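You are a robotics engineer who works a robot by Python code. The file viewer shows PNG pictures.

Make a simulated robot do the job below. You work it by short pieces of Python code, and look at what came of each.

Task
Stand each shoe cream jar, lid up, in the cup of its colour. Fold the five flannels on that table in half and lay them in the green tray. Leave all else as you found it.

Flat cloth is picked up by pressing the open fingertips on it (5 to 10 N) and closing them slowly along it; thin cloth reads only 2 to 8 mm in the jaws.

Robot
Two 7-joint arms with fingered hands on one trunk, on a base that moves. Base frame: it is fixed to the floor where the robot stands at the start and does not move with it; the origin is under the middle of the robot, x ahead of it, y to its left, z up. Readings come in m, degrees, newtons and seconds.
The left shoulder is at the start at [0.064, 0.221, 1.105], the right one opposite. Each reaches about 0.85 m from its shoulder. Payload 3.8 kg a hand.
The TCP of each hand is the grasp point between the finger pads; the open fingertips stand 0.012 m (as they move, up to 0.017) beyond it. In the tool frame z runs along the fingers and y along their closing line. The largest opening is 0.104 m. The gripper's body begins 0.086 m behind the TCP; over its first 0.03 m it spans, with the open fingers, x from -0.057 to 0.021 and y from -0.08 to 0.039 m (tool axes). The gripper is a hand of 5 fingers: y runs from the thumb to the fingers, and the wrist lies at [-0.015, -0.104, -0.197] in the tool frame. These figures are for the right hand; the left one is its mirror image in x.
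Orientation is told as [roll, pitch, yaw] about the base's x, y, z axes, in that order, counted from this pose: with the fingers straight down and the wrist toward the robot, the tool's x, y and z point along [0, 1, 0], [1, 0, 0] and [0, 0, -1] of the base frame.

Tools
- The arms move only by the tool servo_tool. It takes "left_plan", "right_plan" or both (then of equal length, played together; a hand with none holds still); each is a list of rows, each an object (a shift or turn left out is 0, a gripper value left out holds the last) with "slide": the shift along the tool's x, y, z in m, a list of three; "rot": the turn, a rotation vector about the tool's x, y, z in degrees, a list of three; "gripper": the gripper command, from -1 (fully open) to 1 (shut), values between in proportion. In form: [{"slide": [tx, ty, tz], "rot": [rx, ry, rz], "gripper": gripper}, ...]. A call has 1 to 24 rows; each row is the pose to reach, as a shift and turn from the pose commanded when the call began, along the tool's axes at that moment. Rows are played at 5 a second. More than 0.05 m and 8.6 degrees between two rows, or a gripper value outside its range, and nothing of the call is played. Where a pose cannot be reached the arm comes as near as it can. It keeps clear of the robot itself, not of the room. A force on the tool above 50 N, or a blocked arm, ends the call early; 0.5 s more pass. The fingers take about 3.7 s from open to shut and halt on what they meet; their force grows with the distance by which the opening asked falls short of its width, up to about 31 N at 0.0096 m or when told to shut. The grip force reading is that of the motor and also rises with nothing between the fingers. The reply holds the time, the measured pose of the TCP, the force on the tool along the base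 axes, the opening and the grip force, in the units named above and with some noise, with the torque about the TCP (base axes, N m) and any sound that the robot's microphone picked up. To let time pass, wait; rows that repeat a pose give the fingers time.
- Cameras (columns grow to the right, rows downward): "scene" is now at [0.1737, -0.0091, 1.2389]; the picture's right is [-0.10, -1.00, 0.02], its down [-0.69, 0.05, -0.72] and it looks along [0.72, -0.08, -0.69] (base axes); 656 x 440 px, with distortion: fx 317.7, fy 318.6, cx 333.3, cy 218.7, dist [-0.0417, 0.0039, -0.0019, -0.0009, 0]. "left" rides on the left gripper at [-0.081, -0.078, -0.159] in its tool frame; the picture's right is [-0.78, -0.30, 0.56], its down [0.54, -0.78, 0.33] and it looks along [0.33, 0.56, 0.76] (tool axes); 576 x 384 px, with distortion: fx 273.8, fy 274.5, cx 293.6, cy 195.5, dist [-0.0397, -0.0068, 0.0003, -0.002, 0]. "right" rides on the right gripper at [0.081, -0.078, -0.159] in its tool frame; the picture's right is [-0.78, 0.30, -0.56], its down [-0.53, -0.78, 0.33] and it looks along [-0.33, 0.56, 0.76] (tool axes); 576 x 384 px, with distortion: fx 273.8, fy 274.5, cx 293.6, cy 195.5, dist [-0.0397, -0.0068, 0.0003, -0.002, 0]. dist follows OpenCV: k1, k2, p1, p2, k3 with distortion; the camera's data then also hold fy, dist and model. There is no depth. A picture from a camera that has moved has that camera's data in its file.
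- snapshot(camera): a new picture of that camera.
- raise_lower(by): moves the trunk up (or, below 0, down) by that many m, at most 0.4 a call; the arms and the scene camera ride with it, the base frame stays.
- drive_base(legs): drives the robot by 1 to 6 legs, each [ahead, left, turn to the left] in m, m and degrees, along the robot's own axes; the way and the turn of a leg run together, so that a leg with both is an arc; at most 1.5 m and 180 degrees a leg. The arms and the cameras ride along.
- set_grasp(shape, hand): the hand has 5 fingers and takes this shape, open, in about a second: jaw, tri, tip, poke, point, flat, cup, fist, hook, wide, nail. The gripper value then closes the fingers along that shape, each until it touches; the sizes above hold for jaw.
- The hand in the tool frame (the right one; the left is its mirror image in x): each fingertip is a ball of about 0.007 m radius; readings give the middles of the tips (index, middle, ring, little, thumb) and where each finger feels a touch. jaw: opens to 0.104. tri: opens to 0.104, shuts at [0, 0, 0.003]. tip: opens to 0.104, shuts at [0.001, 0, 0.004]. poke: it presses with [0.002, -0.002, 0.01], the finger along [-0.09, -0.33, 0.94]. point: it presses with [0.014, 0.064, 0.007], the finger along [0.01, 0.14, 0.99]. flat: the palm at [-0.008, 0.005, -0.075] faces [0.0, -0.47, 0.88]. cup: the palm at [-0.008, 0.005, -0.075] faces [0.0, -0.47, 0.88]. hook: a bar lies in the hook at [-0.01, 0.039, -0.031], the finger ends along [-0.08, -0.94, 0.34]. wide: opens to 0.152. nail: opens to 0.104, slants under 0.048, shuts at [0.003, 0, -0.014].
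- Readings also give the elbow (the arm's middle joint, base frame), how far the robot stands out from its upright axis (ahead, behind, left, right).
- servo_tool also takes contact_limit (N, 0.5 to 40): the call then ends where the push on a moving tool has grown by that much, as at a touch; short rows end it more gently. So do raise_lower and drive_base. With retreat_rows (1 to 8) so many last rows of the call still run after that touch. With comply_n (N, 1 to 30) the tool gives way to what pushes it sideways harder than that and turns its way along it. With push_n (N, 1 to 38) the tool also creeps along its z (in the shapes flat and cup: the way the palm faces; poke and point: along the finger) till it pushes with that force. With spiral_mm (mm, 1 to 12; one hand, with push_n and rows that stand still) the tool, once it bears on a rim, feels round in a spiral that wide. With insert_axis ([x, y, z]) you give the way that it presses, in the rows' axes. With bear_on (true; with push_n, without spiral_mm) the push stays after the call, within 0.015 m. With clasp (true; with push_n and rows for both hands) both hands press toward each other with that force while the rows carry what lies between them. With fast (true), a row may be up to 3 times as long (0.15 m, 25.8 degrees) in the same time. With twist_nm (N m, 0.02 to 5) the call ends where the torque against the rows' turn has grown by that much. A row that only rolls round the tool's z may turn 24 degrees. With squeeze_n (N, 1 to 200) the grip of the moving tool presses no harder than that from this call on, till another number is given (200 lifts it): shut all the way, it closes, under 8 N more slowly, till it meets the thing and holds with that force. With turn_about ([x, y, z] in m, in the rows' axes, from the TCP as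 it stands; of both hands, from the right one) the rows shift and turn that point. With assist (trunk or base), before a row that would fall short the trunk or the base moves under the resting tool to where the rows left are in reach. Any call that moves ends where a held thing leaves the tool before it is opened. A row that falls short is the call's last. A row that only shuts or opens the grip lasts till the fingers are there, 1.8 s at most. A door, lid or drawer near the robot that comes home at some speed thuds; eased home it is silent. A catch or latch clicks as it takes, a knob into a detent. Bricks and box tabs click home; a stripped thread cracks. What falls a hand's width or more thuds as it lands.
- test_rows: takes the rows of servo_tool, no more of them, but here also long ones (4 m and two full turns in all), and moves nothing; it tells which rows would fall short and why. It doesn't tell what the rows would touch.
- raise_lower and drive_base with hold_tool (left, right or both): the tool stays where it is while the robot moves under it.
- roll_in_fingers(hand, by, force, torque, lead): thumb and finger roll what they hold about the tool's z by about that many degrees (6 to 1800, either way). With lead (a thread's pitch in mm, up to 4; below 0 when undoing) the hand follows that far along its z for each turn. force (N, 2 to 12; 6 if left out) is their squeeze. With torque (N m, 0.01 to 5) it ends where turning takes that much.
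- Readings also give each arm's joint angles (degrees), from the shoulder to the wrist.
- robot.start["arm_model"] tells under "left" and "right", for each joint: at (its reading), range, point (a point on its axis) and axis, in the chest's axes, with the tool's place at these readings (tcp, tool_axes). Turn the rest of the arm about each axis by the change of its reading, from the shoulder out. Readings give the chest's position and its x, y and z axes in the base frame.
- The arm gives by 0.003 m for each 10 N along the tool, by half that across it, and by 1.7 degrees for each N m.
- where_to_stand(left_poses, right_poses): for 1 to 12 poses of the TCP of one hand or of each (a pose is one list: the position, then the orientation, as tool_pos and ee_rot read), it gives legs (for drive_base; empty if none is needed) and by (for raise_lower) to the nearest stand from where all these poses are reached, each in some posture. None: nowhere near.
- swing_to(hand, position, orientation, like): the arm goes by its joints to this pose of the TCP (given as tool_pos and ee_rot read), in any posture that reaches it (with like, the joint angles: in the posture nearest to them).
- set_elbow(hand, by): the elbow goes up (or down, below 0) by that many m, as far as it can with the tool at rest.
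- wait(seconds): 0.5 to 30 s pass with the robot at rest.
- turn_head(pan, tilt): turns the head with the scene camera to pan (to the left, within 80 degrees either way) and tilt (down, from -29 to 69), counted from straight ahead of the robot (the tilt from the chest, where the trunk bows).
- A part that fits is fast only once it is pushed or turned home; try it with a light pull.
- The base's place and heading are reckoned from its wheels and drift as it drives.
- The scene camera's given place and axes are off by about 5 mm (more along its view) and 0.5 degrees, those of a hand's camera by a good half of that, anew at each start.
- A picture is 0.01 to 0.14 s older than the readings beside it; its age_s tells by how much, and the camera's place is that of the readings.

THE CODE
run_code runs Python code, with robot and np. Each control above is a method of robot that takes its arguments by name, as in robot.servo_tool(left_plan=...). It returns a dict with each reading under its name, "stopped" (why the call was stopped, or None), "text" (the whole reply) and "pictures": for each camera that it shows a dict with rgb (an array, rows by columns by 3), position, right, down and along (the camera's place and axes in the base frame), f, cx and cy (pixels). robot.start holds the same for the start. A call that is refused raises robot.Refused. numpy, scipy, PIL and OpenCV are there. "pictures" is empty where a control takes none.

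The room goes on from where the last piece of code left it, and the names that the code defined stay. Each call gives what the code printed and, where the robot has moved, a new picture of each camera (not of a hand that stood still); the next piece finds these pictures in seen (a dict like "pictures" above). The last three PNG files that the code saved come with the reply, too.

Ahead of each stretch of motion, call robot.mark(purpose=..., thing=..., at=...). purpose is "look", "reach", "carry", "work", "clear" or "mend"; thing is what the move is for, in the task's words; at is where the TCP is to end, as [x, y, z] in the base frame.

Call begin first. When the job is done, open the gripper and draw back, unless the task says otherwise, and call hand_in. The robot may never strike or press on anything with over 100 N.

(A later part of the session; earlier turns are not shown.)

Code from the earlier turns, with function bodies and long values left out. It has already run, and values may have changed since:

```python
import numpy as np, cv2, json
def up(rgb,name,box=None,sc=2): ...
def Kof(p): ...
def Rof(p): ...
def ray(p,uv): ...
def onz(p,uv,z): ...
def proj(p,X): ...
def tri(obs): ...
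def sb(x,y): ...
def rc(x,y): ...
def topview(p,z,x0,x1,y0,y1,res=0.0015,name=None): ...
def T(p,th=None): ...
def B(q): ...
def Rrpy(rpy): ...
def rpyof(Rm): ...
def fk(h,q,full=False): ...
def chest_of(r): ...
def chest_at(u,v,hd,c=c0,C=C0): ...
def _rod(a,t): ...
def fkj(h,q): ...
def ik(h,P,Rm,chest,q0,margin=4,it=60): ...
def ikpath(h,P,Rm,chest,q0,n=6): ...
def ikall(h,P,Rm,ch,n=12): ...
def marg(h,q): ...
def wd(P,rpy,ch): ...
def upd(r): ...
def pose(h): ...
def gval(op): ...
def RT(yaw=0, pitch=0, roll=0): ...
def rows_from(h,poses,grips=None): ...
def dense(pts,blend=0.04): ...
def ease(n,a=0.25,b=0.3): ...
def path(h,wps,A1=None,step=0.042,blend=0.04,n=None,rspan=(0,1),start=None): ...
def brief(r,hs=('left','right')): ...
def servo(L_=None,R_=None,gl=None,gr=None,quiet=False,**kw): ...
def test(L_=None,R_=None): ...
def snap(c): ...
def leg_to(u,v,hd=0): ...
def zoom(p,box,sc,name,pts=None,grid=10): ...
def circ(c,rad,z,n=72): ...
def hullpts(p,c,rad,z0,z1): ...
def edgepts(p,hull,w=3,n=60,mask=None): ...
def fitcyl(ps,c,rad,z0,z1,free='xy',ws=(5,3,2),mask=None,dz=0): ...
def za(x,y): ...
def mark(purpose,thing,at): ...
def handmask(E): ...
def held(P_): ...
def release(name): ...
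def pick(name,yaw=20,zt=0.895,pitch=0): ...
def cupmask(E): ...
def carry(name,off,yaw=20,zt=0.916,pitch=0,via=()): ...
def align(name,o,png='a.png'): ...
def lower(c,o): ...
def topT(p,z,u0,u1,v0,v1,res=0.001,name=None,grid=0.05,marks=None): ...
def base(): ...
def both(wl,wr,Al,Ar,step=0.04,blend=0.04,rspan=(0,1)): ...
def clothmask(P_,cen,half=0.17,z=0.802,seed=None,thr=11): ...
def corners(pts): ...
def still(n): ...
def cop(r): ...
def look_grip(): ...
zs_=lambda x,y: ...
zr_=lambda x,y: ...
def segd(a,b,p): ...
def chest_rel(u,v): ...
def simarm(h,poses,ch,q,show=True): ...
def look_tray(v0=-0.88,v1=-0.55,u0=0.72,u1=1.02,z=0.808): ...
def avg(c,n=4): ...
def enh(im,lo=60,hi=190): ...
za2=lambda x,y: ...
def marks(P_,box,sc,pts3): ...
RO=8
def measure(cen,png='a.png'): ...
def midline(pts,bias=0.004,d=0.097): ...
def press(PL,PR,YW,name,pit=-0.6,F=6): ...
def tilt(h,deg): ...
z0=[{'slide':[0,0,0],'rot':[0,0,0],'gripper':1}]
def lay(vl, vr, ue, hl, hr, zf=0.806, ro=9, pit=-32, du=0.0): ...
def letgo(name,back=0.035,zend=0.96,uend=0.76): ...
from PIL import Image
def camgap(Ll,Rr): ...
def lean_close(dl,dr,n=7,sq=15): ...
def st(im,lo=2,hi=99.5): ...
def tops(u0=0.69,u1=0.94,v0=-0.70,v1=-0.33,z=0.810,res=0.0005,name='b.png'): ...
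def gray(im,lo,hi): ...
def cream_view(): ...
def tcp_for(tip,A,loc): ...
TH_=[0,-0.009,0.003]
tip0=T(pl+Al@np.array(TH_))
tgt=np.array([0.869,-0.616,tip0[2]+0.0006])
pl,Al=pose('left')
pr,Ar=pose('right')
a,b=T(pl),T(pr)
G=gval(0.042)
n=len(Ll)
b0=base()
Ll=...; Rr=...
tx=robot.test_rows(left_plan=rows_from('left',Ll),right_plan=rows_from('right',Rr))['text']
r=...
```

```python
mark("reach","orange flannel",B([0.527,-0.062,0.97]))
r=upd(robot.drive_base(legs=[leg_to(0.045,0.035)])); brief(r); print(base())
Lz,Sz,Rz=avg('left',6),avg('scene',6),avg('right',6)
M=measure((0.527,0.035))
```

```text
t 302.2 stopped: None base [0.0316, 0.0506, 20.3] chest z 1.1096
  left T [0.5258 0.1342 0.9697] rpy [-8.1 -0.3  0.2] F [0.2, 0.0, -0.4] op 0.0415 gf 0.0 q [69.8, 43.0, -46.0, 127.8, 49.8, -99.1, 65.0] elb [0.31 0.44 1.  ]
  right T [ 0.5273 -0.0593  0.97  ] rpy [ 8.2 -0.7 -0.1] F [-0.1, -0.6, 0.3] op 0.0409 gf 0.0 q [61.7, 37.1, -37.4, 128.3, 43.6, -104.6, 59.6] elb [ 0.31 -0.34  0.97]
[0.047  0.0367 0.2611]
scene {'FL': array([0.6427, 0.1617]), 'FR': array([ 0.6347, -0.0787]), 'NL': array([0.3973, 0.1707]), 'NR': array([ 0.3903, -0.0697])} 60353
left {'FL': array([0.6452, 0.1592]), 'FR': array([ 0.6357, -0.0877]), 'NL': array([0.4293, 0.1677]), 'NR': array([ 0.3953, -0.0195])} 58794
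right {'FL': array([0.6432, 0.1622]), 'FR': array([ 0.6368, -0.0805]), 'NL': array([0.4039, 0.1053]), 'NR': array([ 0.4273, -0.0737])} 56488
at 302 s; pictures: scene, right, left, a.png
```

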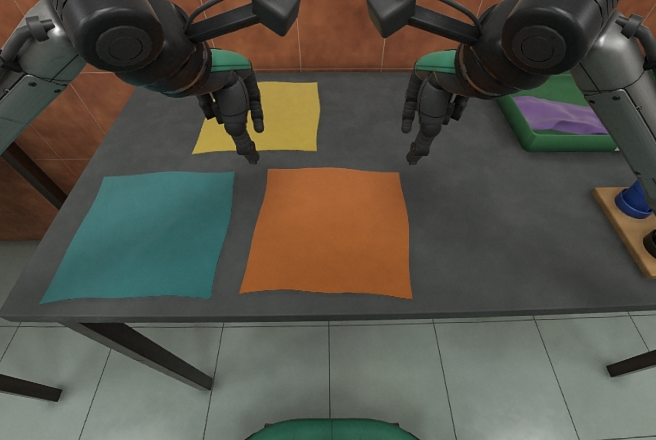

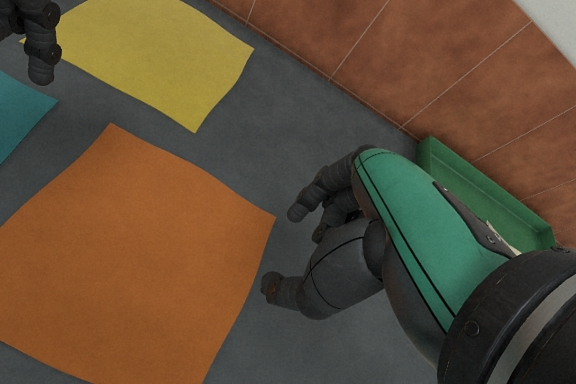

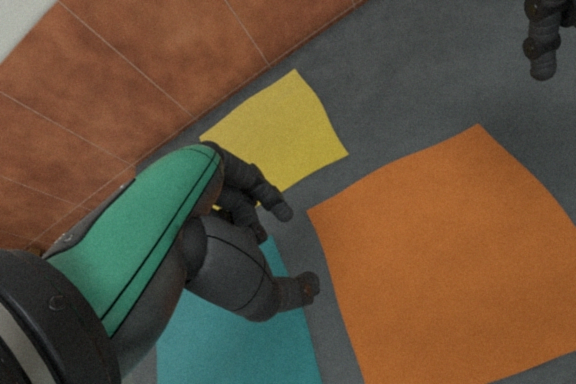

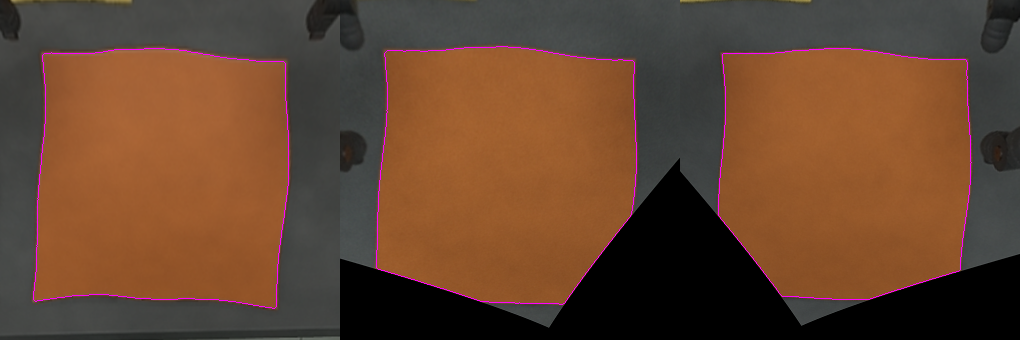

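```python
PL,PR,YW=midline(M['scene'],bias=0.003,d=0.092); PL=PL-[0,0.003]; PR=PR-[0,0.003]; print(PL,PR,YW)
r=press(PL,PR,YW,"orange",pit=-0.2,F=6)
Lz,Sz,Rz=look_grip()
```

```text
[0.5253 0.1308] [ 0.5175 -0.0531] -1.7867221066486878
t 305.5 stopped: None base [0.0316, 0.0506, 20.3] chest z 1.1093
  left T [0.5256 0.1299 0.8144] rpy [-8.3 -0.1 -2. ] F [-0.4, 1.1, 5.7] op 0.0406 gf 0.0 q [52.5, 47.8, -56.6, 125.5, 31.8, -78.3, 65.5] elb [0.26 0.46 0.95]
  right T [ 0.517  -0.0522  0.8128] rpy [ 8.2 -0.2 -1.7] F [0.7, -1.3, 4.8] op 0.0429 gf 0.2 q [42.3, 42.2, -47.7, 127.5, 24.5, -85.3, 63.9] elb [ 0.25 -0.36  0.92]
   > left joints allow a turn about the tool's z of: [230.0, -100.0]
   > right joints allow a turn about the tool's z of: [40.0, -230.0]
left F [0.0011 1.1705 5.7   ] M [-0.0316  0.0009 -0.01  ] cop u,v [-0.0002 -0.0078]
right F [ 0.2122 -1.4612  4.8   ] M [0.0531 0.0871 0.05  ] cop u,v [-0.0186  0.0144]
at 305 s; pictures: scene, right, left, a.png
```

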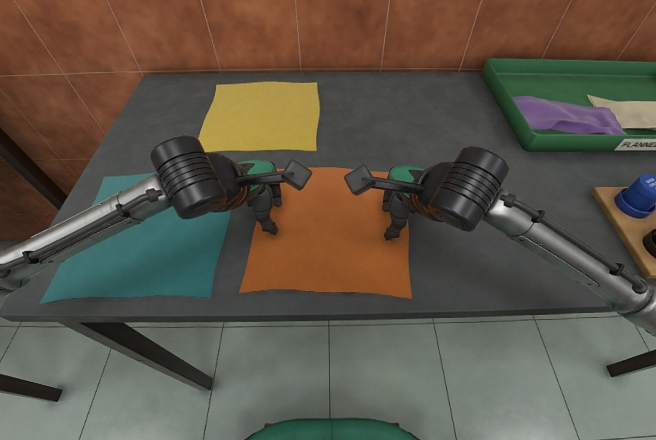

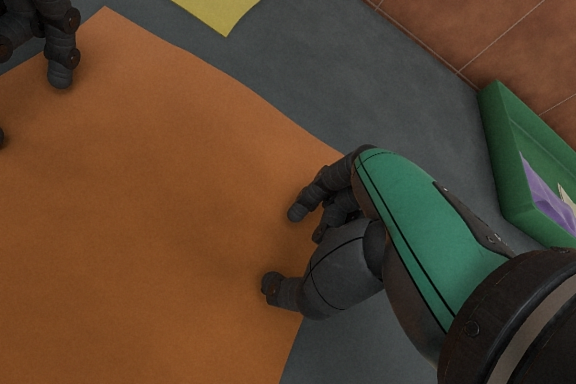

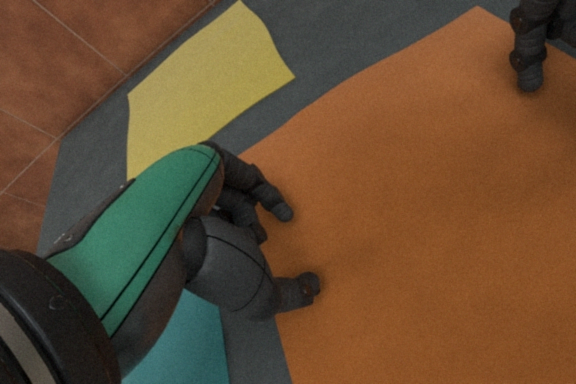

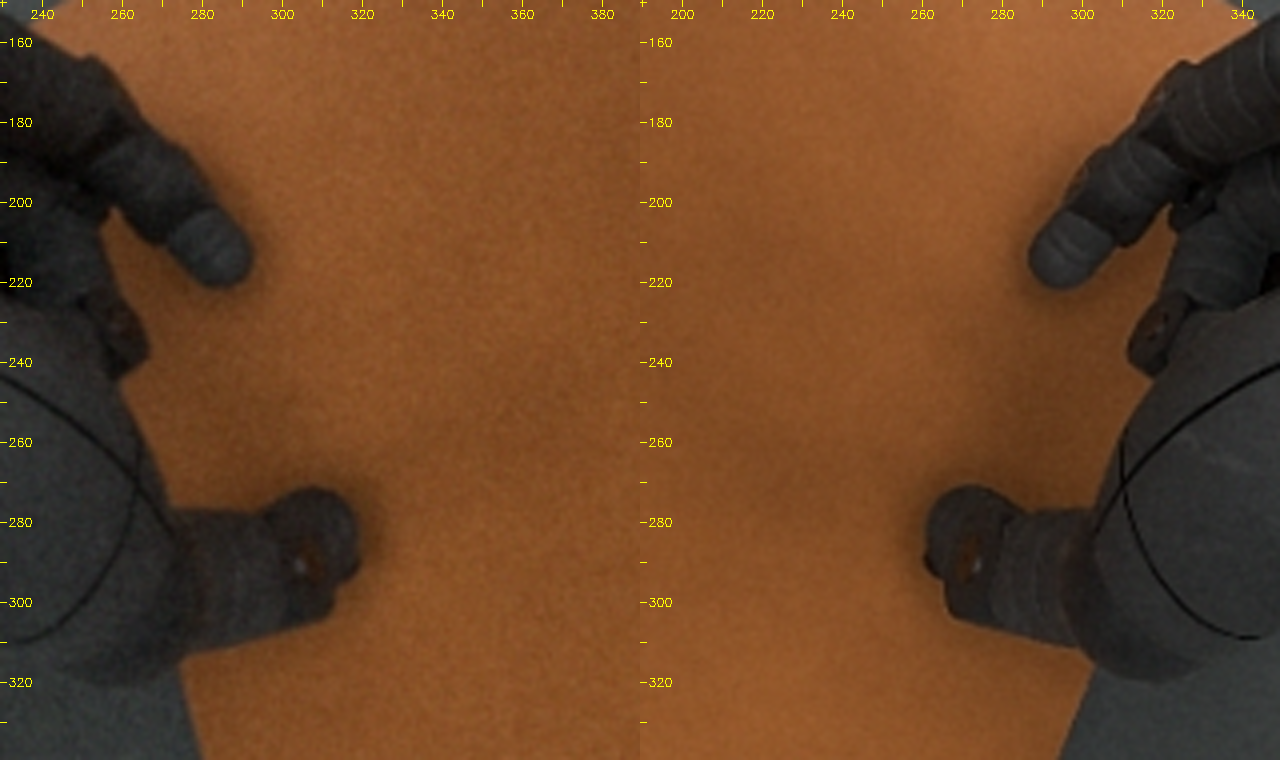

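```python
def lean_close(dl,dr,n=8,sq=12,dz=(0.0,0.0)):
    def rows(h,d,z):
        A=pose(h)[1]; rv=A.T@B([0,1,0])*d
        return [{'slide':[float(x) for x in A.T@np.array([0,0,-z])],'rot':[float(x) for x in rv],'gripper':1}]*n
    r=upd(robot.servo_tool(left_plan=rows('left',dl,dz[0]),right_plan=rows('right',dr,dz[1]),squeeze_n=sq)); brief(r); cop(r); return r
r=lean_close(-0.8,0.2,dz=(0.0005,0.001))
Lz,Sz,Rz=look_grip()
Image.fromarray(np.hstack([topT(P_,0.802,0.36,0.68,-0.12,0.21,res=0.0008,marks=[T(pose('left')[0]),T(pose('right')[0])]) for P_ in (Lz,Sz,Rz)])).save('b.png')
```

```text
t 307.9 stopped: stopped in row 8 (right hand): the held thing left the tool; the commanded pose is now the measured one base [0.0317, 0.0506, 20.3] chest z 1.1095
  left T [0.5245 0.129  0.8142] rpy [-7.8 -0.4 -2.1] F [0.6, -0.2, 0.2] op 0.0003 gf 12.5 q [52.5, 47.7, -56.9, 126.0, 31.0, -78.8, 65.6] elb [0.26 0.46 0.95]
  right T [ 0.5187 -0.0521  0.813 ] rpy [ 8.3 -0.4 -1.7] F [1.4, 0.7, 4.1] op 0.0099 gf 0.0 q [42.4, 42.2, -47.7, 127.6, 24.3, -85.3, 64.0] elb [ 0.25 -0.36  0.92]
   > left joints allow a turn about the tool's z of: [230.0, -100.0]
   > right joints allow a turn about the tool's z of: [40.0, -230.0]
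   > stopped in row 8 (right hand): the held thing left the tool; the commanded pose is now the measured one
left F [ 0.4951 -0.3935  0.2   ] M [0.0402 0.0811 0.02  ] cop u,v [-0.4329  0.2228]
right F [1.5551 0.1779 4.1   ] M [ 0.0914 -0.0121  0.04  ] cop u,v [-0.0012  0.0218]
at 308 s; pictures: scene, right, left, a.png, b.png
```

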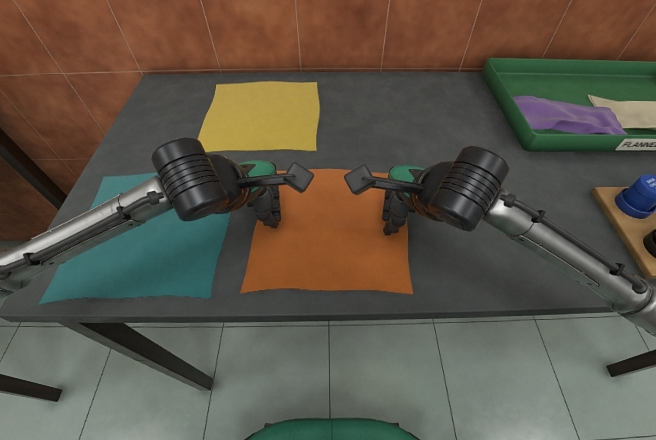

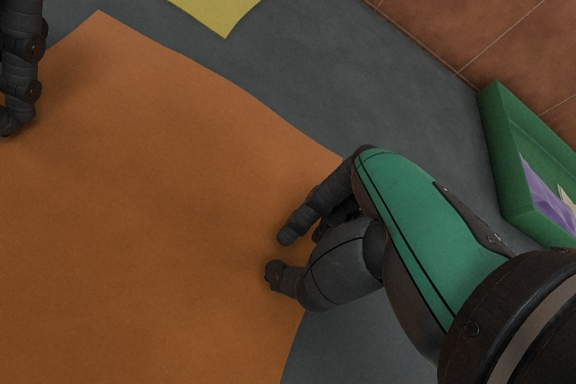

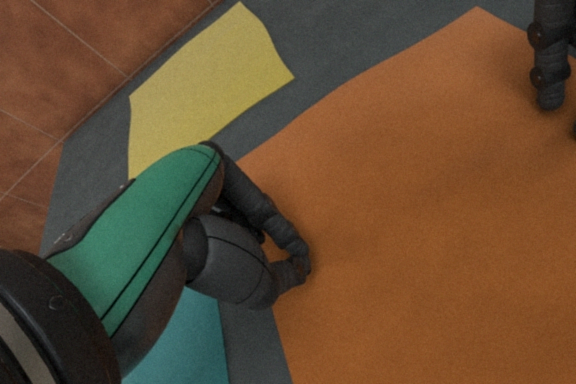

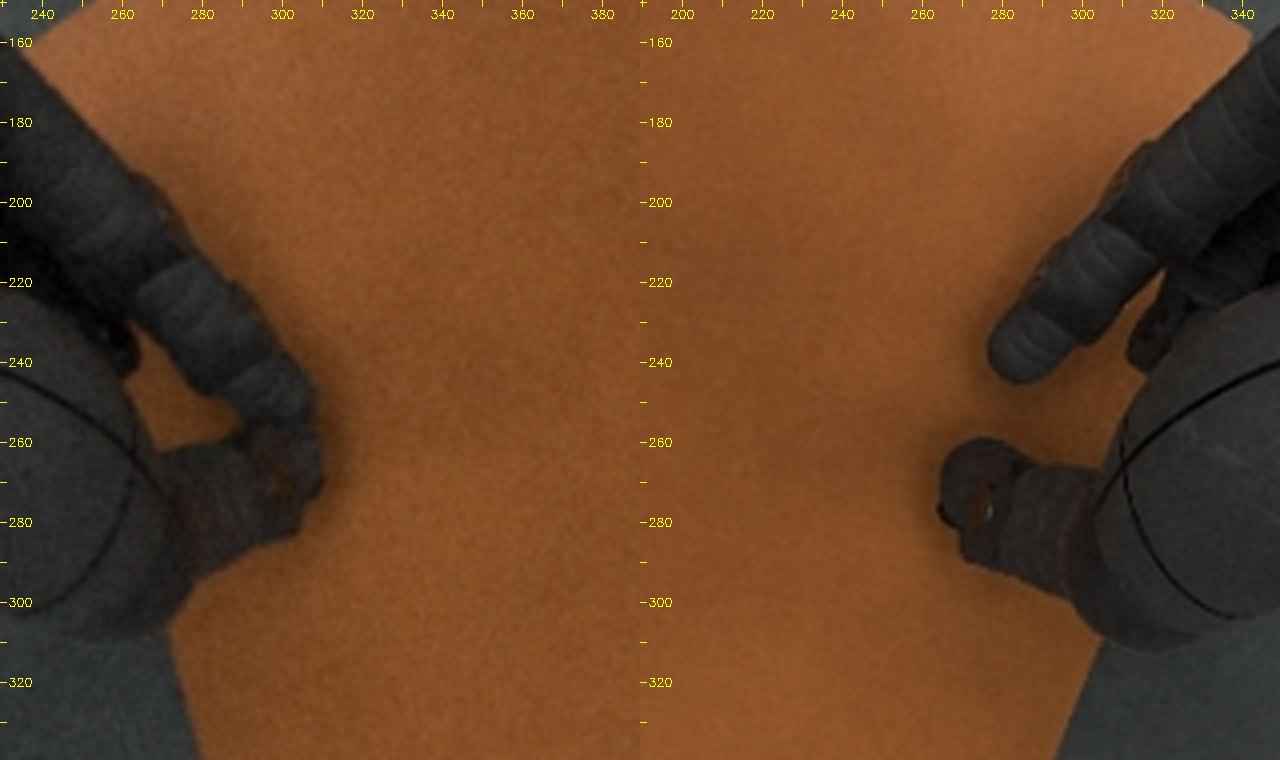

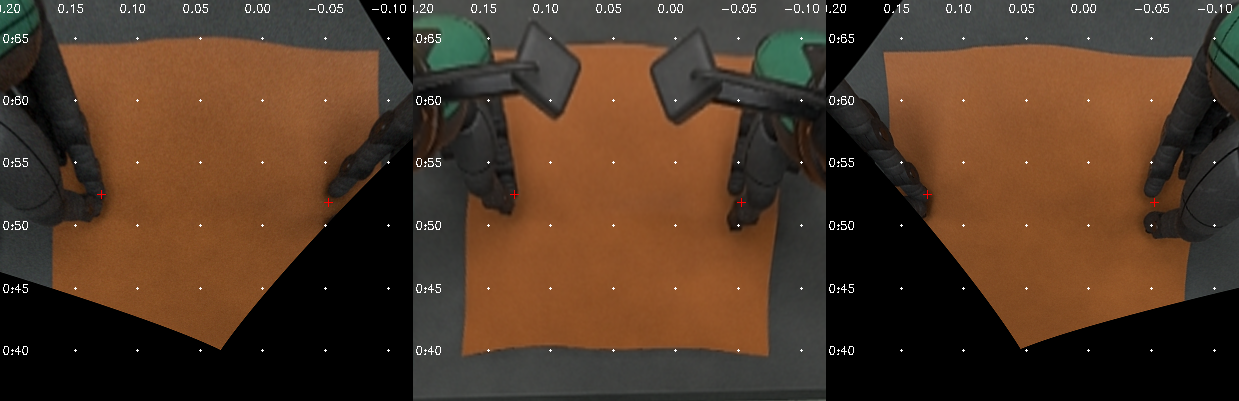

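```python
mark("mend","orange flannel",B([*PR,0.812]))
Al,Ar=RT(YW,-0.6,-RO),RT(YW,0.1,RO); G=gval(0.057)
zs=[0.821,0.824,0.824,0.824,0.824,0.824,0.824,0.823,0.820,0.817]
Ll=[(B([*PL,z]),Al) for z in zs]; Rr=[(B([*PR,z-0.002]),Ar) for z in zs]
gs=[None]+[gval(min(0.057,0.016+0.006*i)) for i in range(len(zs)-1)]
servo(Ll,Rr,gl=gs,gr=gs,quiet=True)
r=servo(*still(5),push_n=8); cop(r)
Lz,Sz,Rz=look_grip()
Image.fromarray(np.hstack([topT(P_,0.802,0.36,0.68,-0.12,0.21,res=0.0008,marks=[T(pose('left')[0]),T(pose('right')[0])]) for P_ in (Lz,Sz,Rz)])).save('b.png')
```

```text
t 313.2 stopped: None base [0.0316, 0.0506, 20.3] chest z 1.1095
  left T [0.5256 0.13   0.8142] rpy [-7.9 -0.3 -1.6] F [1.2, 1.9, 8.4] op 0.0565 gf 0.0 q [52.3, 47.5, -56.5, 125.5, 31.0, -79.0, 65.6] elb [0.26 0.46 0.95]
  right T [ 0.5165 -0.0527  0.8125] rpy [ 7.8 -0.2 -1.6] F [-0.2, -1.5, 8.4] op 0.0565 gf 0.2 q [42.3, 42.1, -47.7, 127.5, 24.2, -85.7, 63.7] elb [ 0.25 -0.36  0.91]
   > right_touch: [-, -, -, -, [-0.0057, -0.0387, 0.0111]]
   > left joints allow a turn about the tool's z of: [230.0, -100.0]
   > right joints allow a turn about the tool's z of: [40.0, -230.0]
left F [1.7784 1.3738 8.4   ] M [-0.021   0.3802 -0.07  ] cop u,v [-0.0476 -0.0043]
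right F [-0.7019 -1.3407  8.4   ] M [ 0.0376 -0.0137  0.09  ] cop u,v [0.0026 0.0062]
at 313 s; pictures: scene, right, left, a.png, b.png
```

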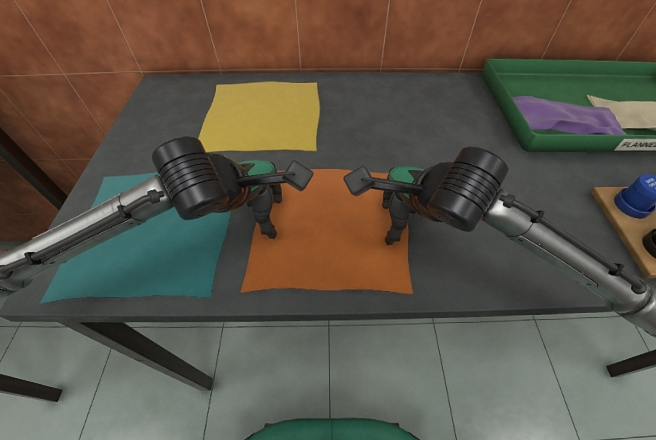

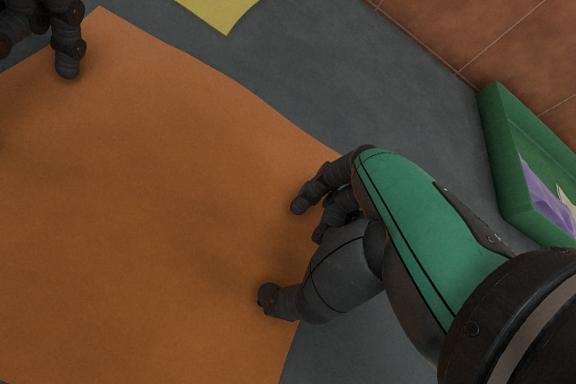

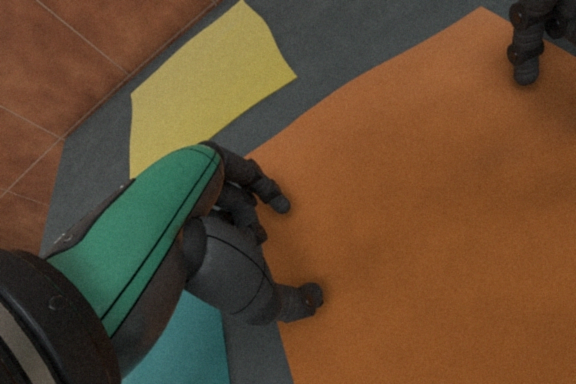

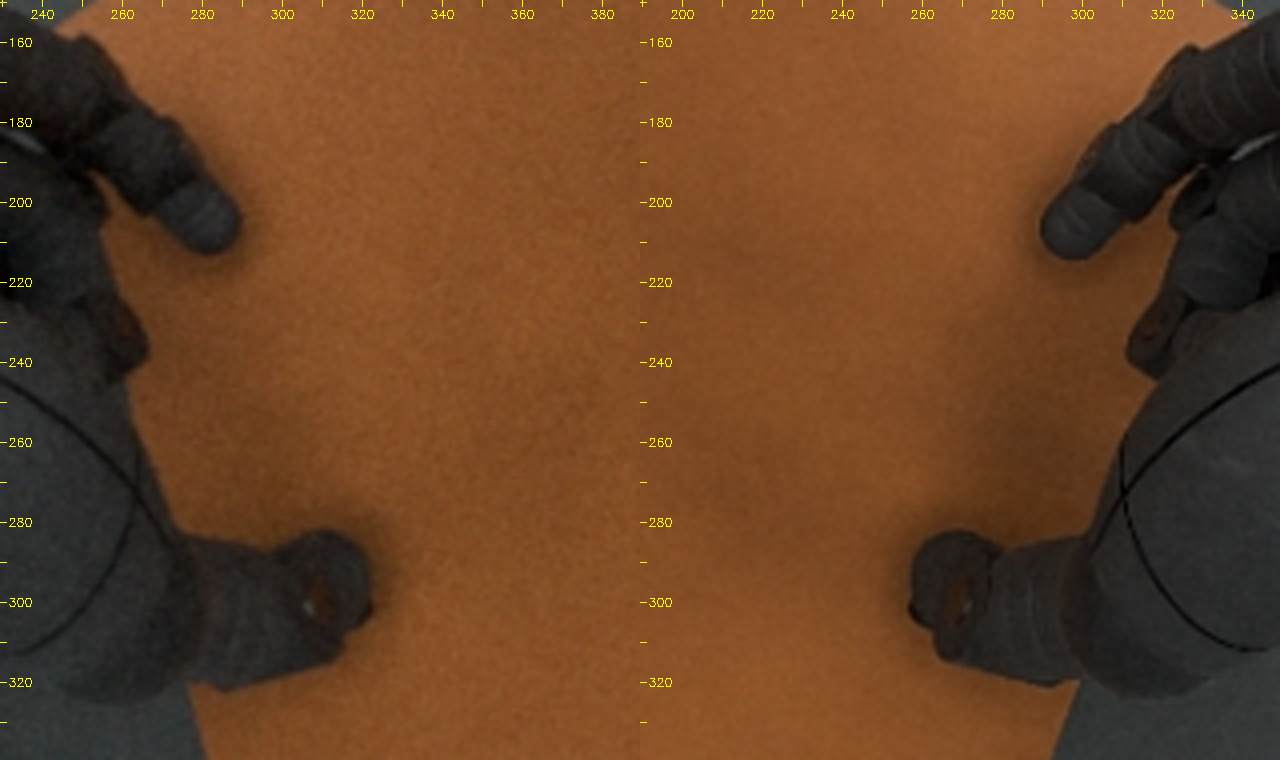

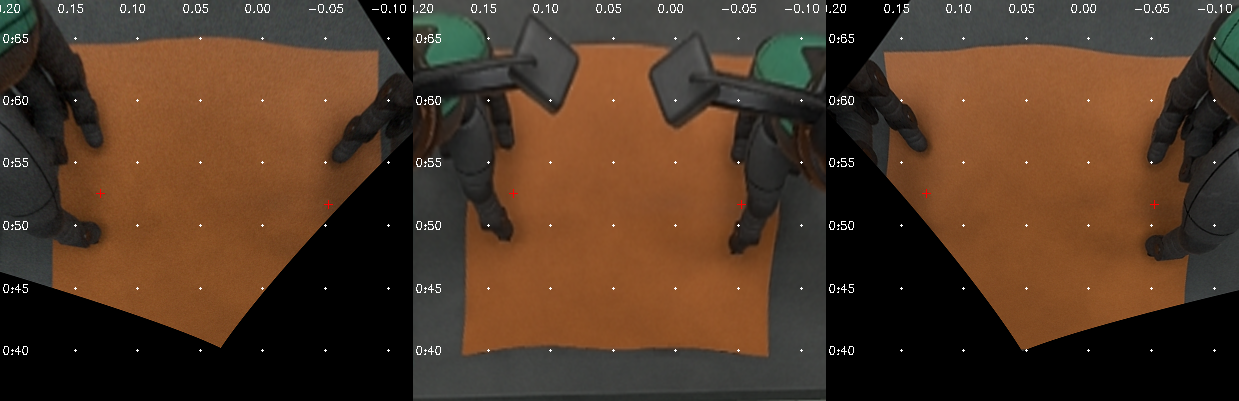

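```python
r=servo([tilt('left',0.45)]*2,[pose('right')]*2,push_n=8,quiet=True); cop(r)
r=lean_close(0,0,n=10,sq=15,dz=(0.0,0.0))
Lz,Sz,Rz=look_grip()
Image.fromarray(np.hstack([topT(P_,0.802,0.36,0.68,-0.12,0.21,res=0.0008,marks=[T(pose('left')[0]),T(pose('right')[0])]) for P_ in (Lz,Sz,Rz)])).save('b.png')
```

```text
left F [2.0602 1.271  7.8   ] M [ 0.0516  0.375  -0.08  ] cop u,v [-0.051   0.0048]
right F [-0.6256 -2.0071  9.5   ] M [0.0258 0.129  0.09  ] cop u,v [-0.0129  0.005 ]
t 317.0 stopped: stopped in row 3 (right hand): the held thing left the tool; the commanded pose is now the measured one base [0.0316, 0.0506, 20.3] chest z 1.1094
  left T [0.5242 0.1289 0.8142] rpy [-8.  -0.1 -1.7] F [-0.9, -0.6, 3.4] op 0.0093 gf 15.5 q [52.2, 47.5, -56.5, 125.8, 31.2, -79.1, 65.7] elb [0.26 0.46 0.95]
  right T [ 0.5175 -0.0526  0.8131] rpy [ 7.8 -0.1 -1.7] F [0.9, 0.0, 3.9] op 0.0107 gf 0.1 q [42.5, 41.9, -47.6, 127.5, 24.3, -86.0, 63.7] elb [ 0.25 -0.36  0.91]
   > left joints allow a turn about the tool's z of: [230.0, -100.0]
   > right joints allow a turn about the tool's z of: [40.0, -230.0]
   > stopped in row 3 (right hand): the held thing left the tool; the commanded pose is now the measured one
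left F [-1.0511 -0.2553  3.4   ] M [-0.0528  0.147  -0.02  ] cop u,v [-0.0398 -0.0147]
right F [ 0.8455 -0.3084  3.9   ] M [ 0.0777 -0.0496  0.03  ] cop u,v [0.0103 0.0208]
at 318 s; pictures: scene, right, left, a.png, b.png
```

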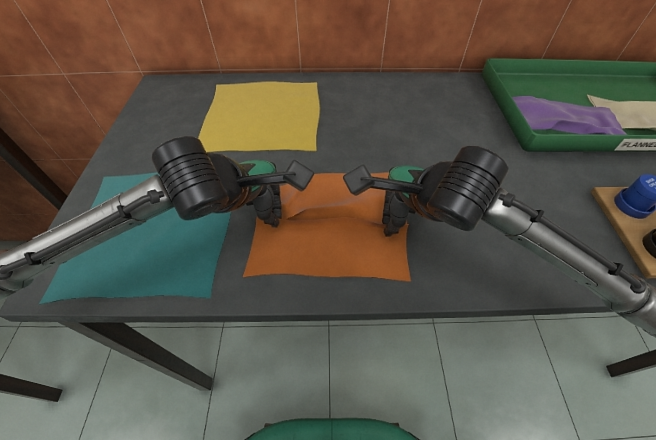

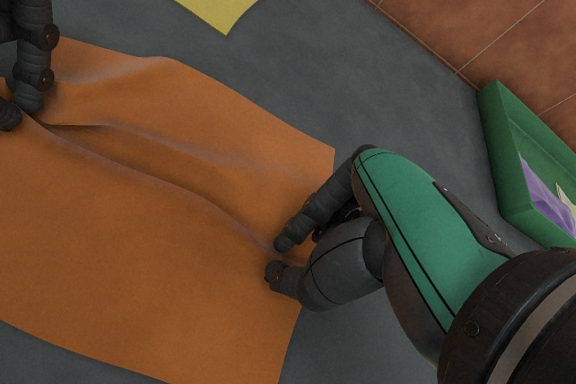

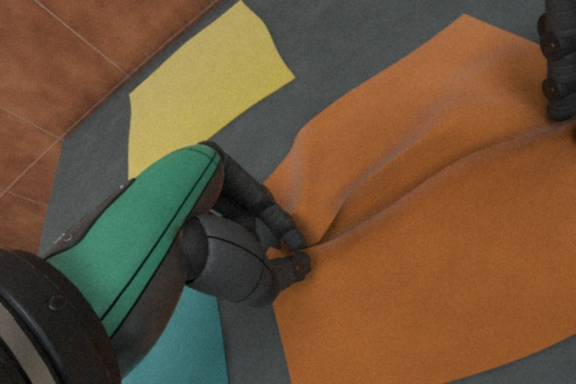

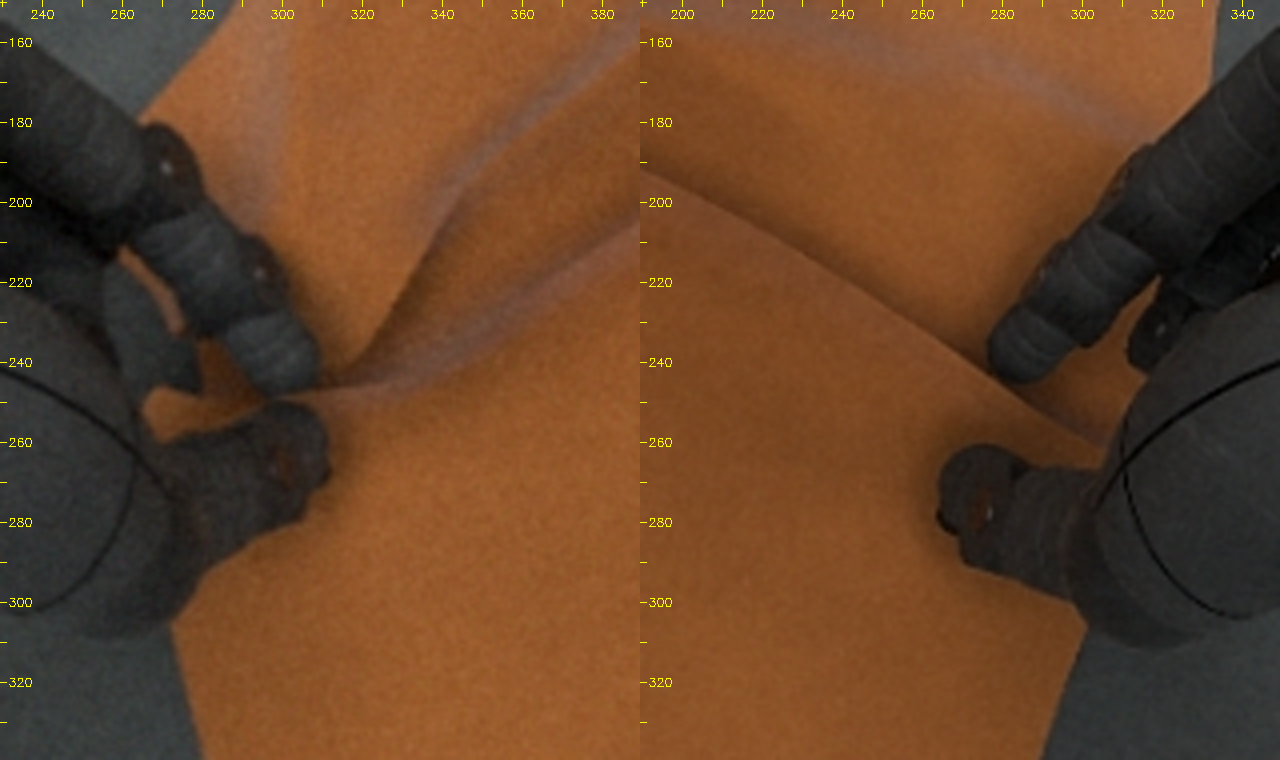

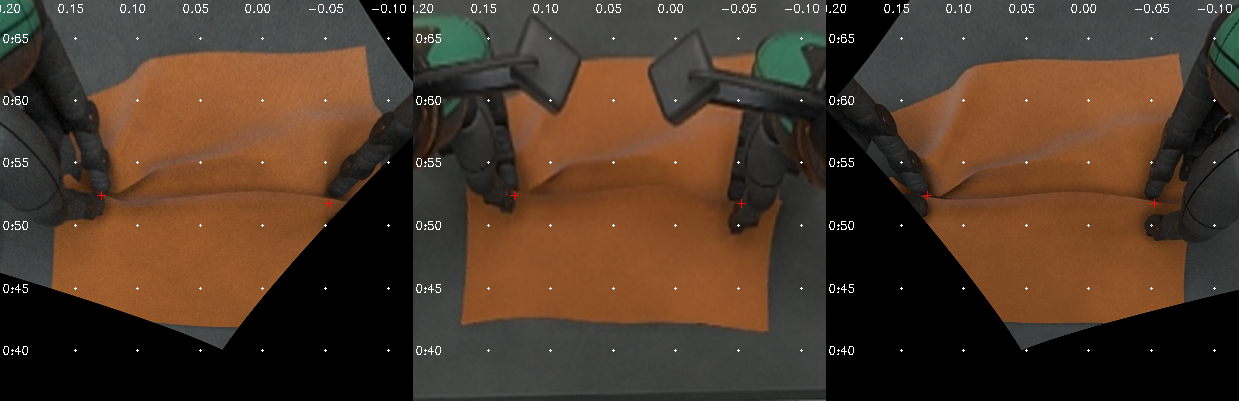

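```python
r=upd(robot.servo_tool(right_plan=z0*6,squeeze_n=15)); brief(r); cop(r)
Lz,Sz,Rz=look_grip()
Image.fromarray(np.hstack([topT(P_,0.802,0.36,0.68,-0.12,0.21,res=0.0008,marks=[T(pose('left')[0]),T(pose('right')[0])]) for P_ in (Lz,Sz,Rz)])).save('b.png')
```

```text
t 319.2 stopped: None base [0.0316, 0.0506, 20.3] chest z 1.1095
  left T [0.5242 0.1286 0.815 ] rpy [-8.1 -0.2 -1.7] F [-0.4, -0.4, 4.5] op 0.0064 gf 14.5 q [52.2, 47.4, -56.4, 125.8, 31.2, -79.1, 65.7] elb [0.26 0.46 0.95]
  right T [ 0.5158 -0.0524  0.8124] rpy [ 7.8  0.1 -1.7] F [-2.3, -0.5, 3.4] op 0.0 gf 15.1 q [42.4, 41.9, -47.7, 127.5, 24.4, -86.1, 63.7] elb [ 0.25 -0.36  0.91]
   > right joints allow a turn about the tool's z of: [40.0, -230.0]
left F [-0.5128 -0.2387  4.5   ] M [-0.0913  0.1291 -0.04  ] cop u,v [-0.0274 -0.0197]
right F [-2.3321  0.3184  3.4   ] M [ 0.0428  0.0589 -0.01  ] cop u,v [-0.0098  0.0116]
at 319 s; pictures: scene, right, a.png, b.png
```

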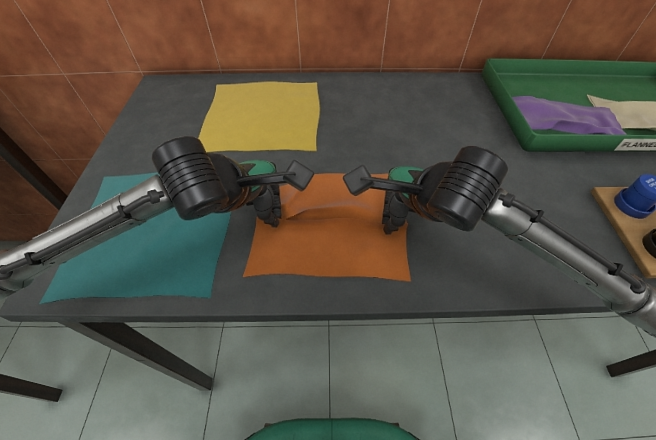

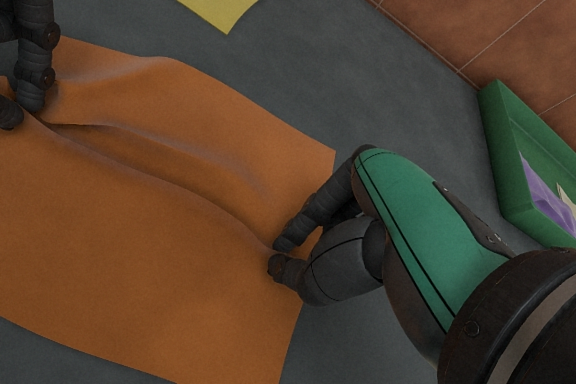

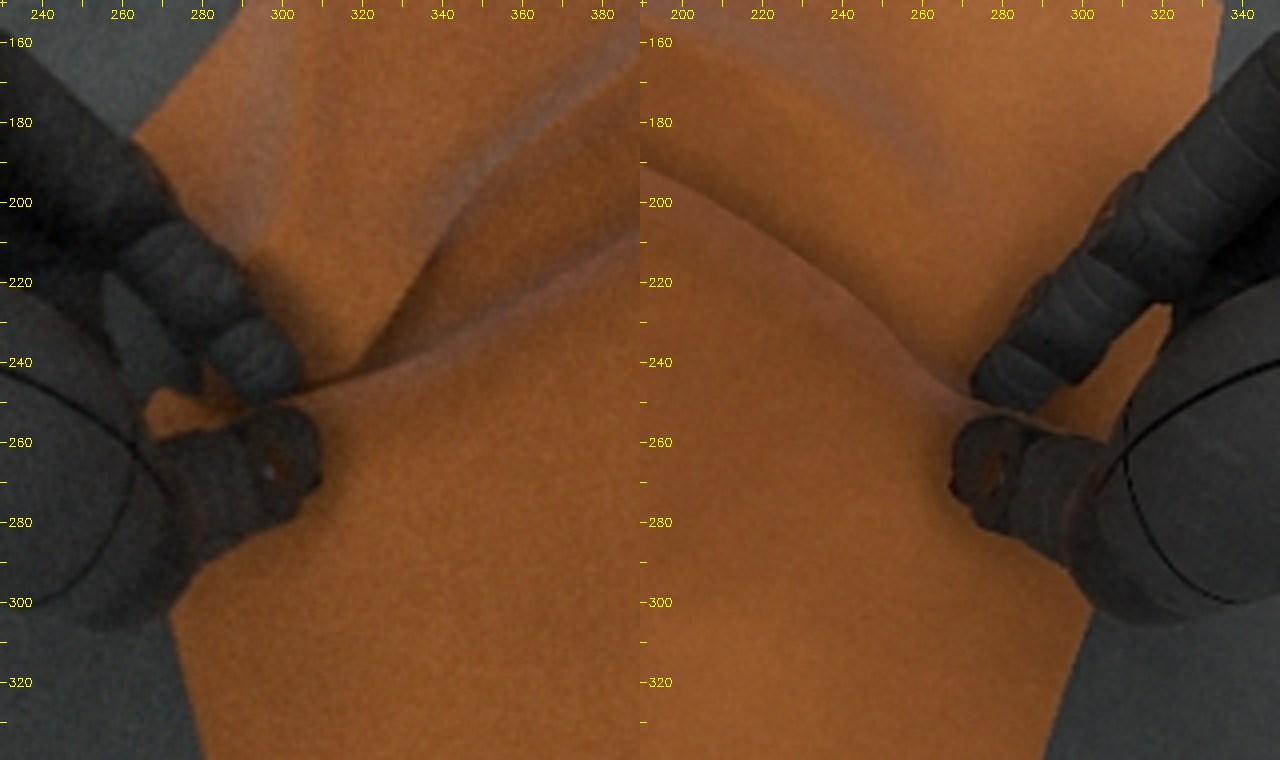

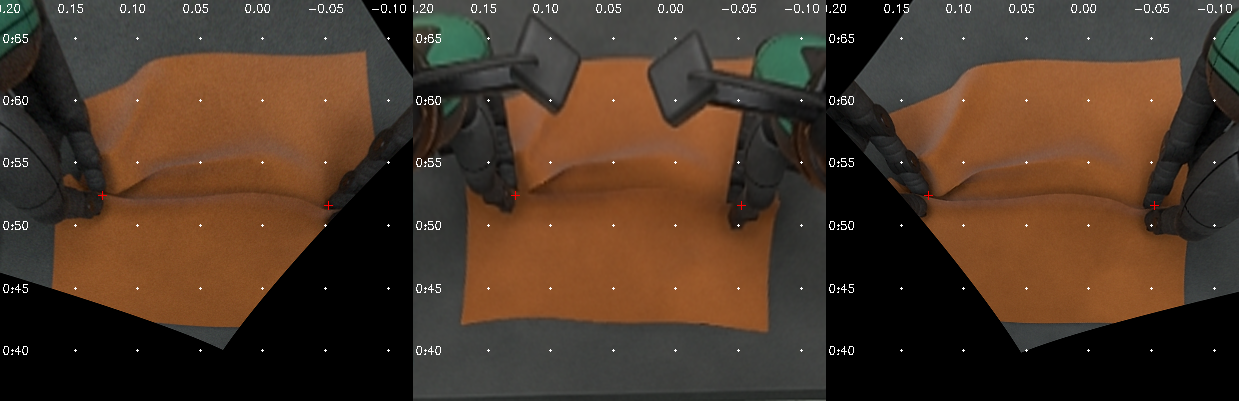

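```python
a,b=T(pose('left')[0]),T(pose('right')[0]); um=0.53
mark("work","orange flannel",B([um,b[1],0.965]))
Ll,Rr=both([B(a+[0,0,0.04]),B([um,a[1]+0.001,0.965])],[B(b+[0.001,0,0.04]),B([um,b[1]-0.001,0.965])],RT(0,0,-RO),RT(0,0,RO),step=0.02,blend=0.03)
print(len(Ll)); r=servo(Ll,Rr)
Lz,Sz,Rz=look_grip(); zoom(Sz,(190,110,470,300),4,'b.png');
```

```text
10
t 321.7 stopped: None base [0.0315, 0.0506, 20.3] chest z 1.1092
  left T [0.5305 0.1302 0.9628] rpy [-7.8  0.3 -0.2] F [0.2, 0.1, -0.2] op 0.0 gf 15.3 q [69.0, 41.6, -46.1, 126.4, 48.7, -99.1, 63.9] elb [0.32 0.44 1.  ]
  right T [ 0.5311 -0.0532  0.9644] rpy [ 7.8  0.  -0.2] F [0.1, -0.3, 0.1] op 0.0 gf 15.4 q [61.5, 34.8, -37.9, 126.7, 41.7, -105.6, 59.0] elb [ 0.32 -0.33  0.96]
   > left joints allow a turn about the tool's z of: [220.0, -140.0]
   > right joints allow a turn about the tool's z of: [110.0, -220.0]
at 322 s; pictures: scene, right, left, a.png, b.png
```

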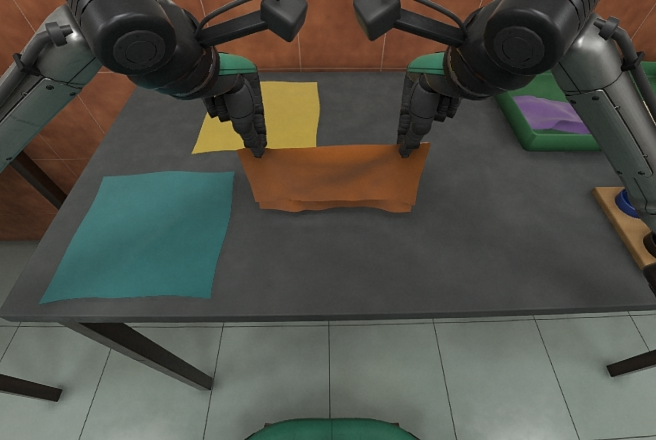

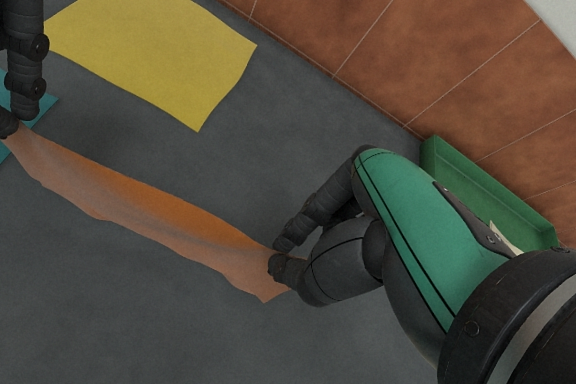

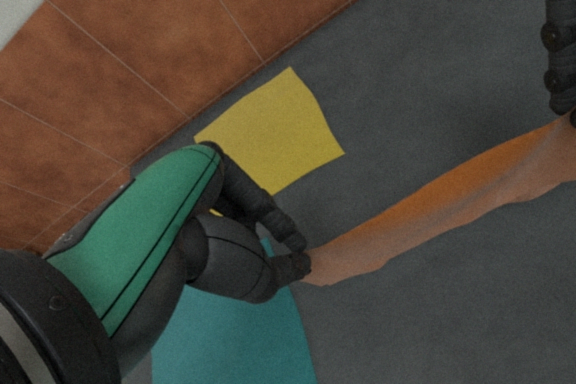

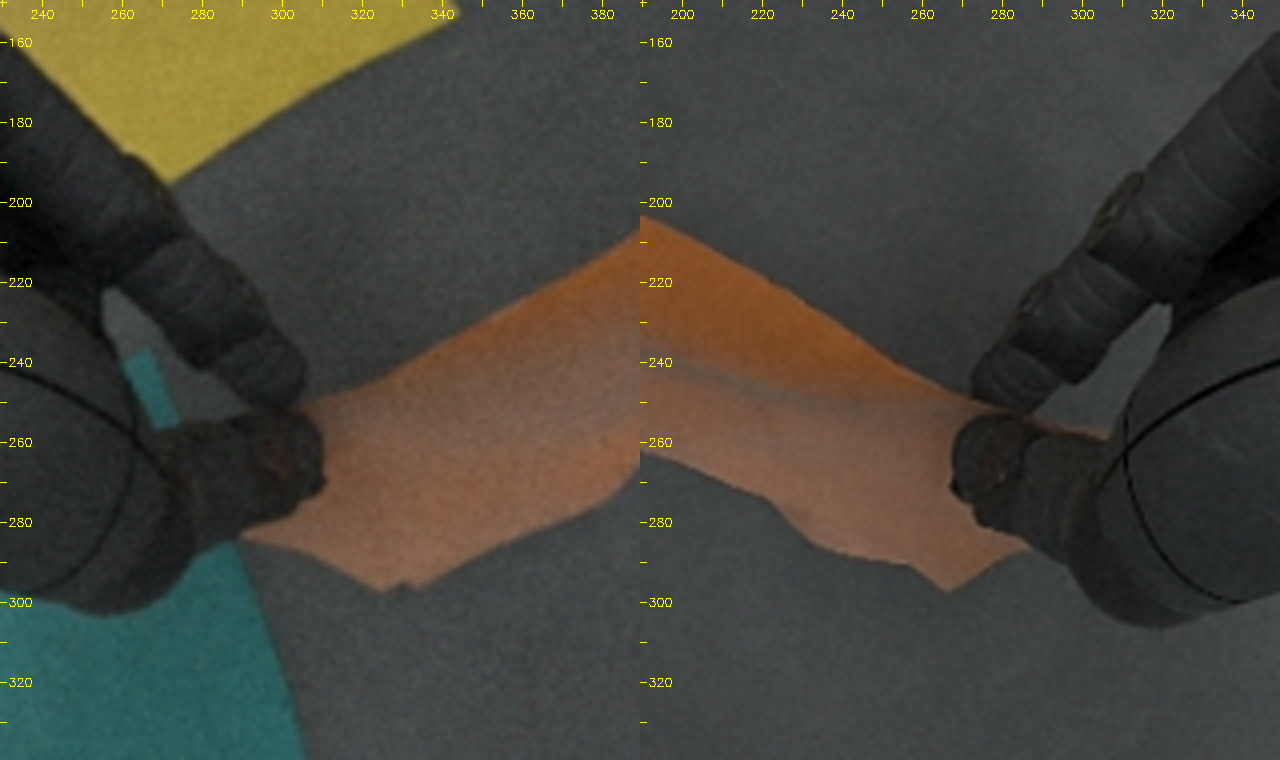

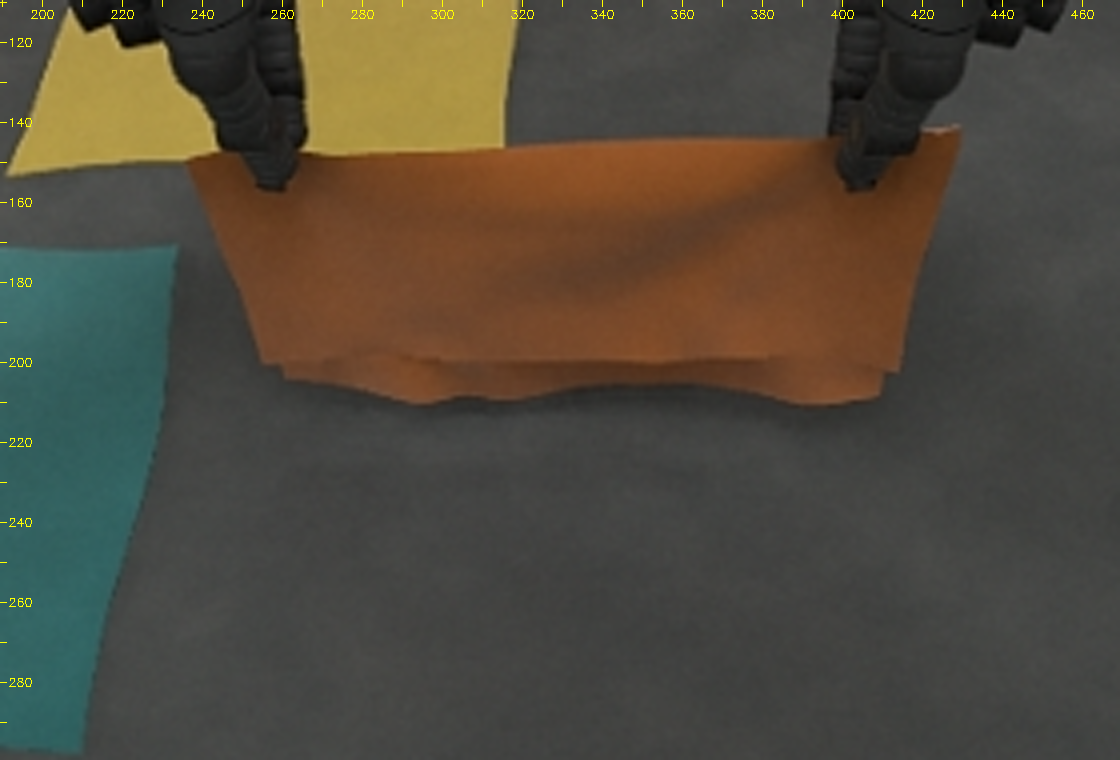

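```python
def hang(uv,u): 
    d=T(ray(Sz,uv)); o=T(Sz['position']); return np.round(o+d*(u-o[0])/d[0],3)
for nm,uv,u in [('topL',(236.5,149),0.527),('topR',(429.5,142),0.527),('nearL',(255,200),0.525),('nearM',(335,199.5),0.525),('nearR',(414.5,202),0.525),('farL',(260,204),0.53),('farM',(335,206),0.53),('farR',(409.5,208.5),0.53)]: print(nm,hang(uv,u))
X,e=tri([(Sz,(255,200)),(Lz,(324.5,297.5))]); print(T(X),e)
X,e=tri([(Sz,(260,204)),(Lz,(334,296.5))]); print(T(X),e)
X,e=tri([(Sz,(414.5,202)),(Rz,(266.5,297.5))]); print(T(X),e)
```

```text
topL [0.527 0.164 0.95 ]
topR [ 0.527 -0.082  0.963]
nearL [0.525 0.159 0.852]
nearM [0.525 0.036 0.853]
nearR [ 0.525 -0.086  0.848]
farL [0.53  0.155 0.836]
farM [0.53  0.036 0.832]
farR [ 0.53  -0.083  0.826]
[0.5125 0.1542 0.8664] [array([-0.2, -0. ]), array([ 0.3, -0.1])]
[0.5114 0.1477 0.8585] [array([0.2, 0. ]), array([-0.2,  0.1])]
[ 0.5188 -0.0846  0.856 ] [array([ 0.8, -0.2]), array([-1.1, -0.4])]
at 322 s; pictures: none, as the robot has not moved
```

```python
a,b=T(pose('left')[0]),T(pose('right')[0]); b0=base(); vm=b0[1]; hs=(a[1]-b[1])/2
mark("carry","orange flannel",B([0.86,-0.495-hs,0.832]))
Ll,Rr=both([B([0.57,vm+hs,0.995]),B([0.67,vm+hs,1.01])],[B([0.57,vm-hs,0.995]),B([0.67,vm-hs,1.01])],RT(0,-14,-8.5),RT(0,-14,8.5),step=0.03,blend=0.04)
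servo(Ll,Rr,quiet=True)
r=upd(robot.drive_base(legs=[leg_to(0.137,-0.495)])); brief(r); print(base())
Lz,Sz,Rz=avg('left',6),avg('scene',6),avg('right',6); tops(u0=0.68,u1=1.04,v0=-0.88,v1=-0.32,z=0.806,res=0.0008)
```

```text
t 327.9 stopped: None base [0.2958, -0.4168, 20.4] chest z 1.1099
  left T [ 0.7624 -0.4002  1.0098] rpy [ -8.4 -14.3   0.7] F [0.8, -0.2, -0.5] op 0.0 gf 14.6 q [76.7, 34.1, -48.9, 104.6, 37.2, -82.8, 53.1] elb [ 0.44 -0.13  1.01]
  right T [ 0.7627 -0.5843  1.0097] rpy [  8.7 -14.2   0.5] F [0.0, 0.1, 0.6] op 0.0 gf 15.0 q [69.8, 29.3, -39.7, 105.2, 32.1, -86.5, 46.9] elb [ 0.44 -0.84  0.98]
[ 0.1351 -0.4929  0.3611]
at 329 s; pictures: scene, right, left, b.png
```

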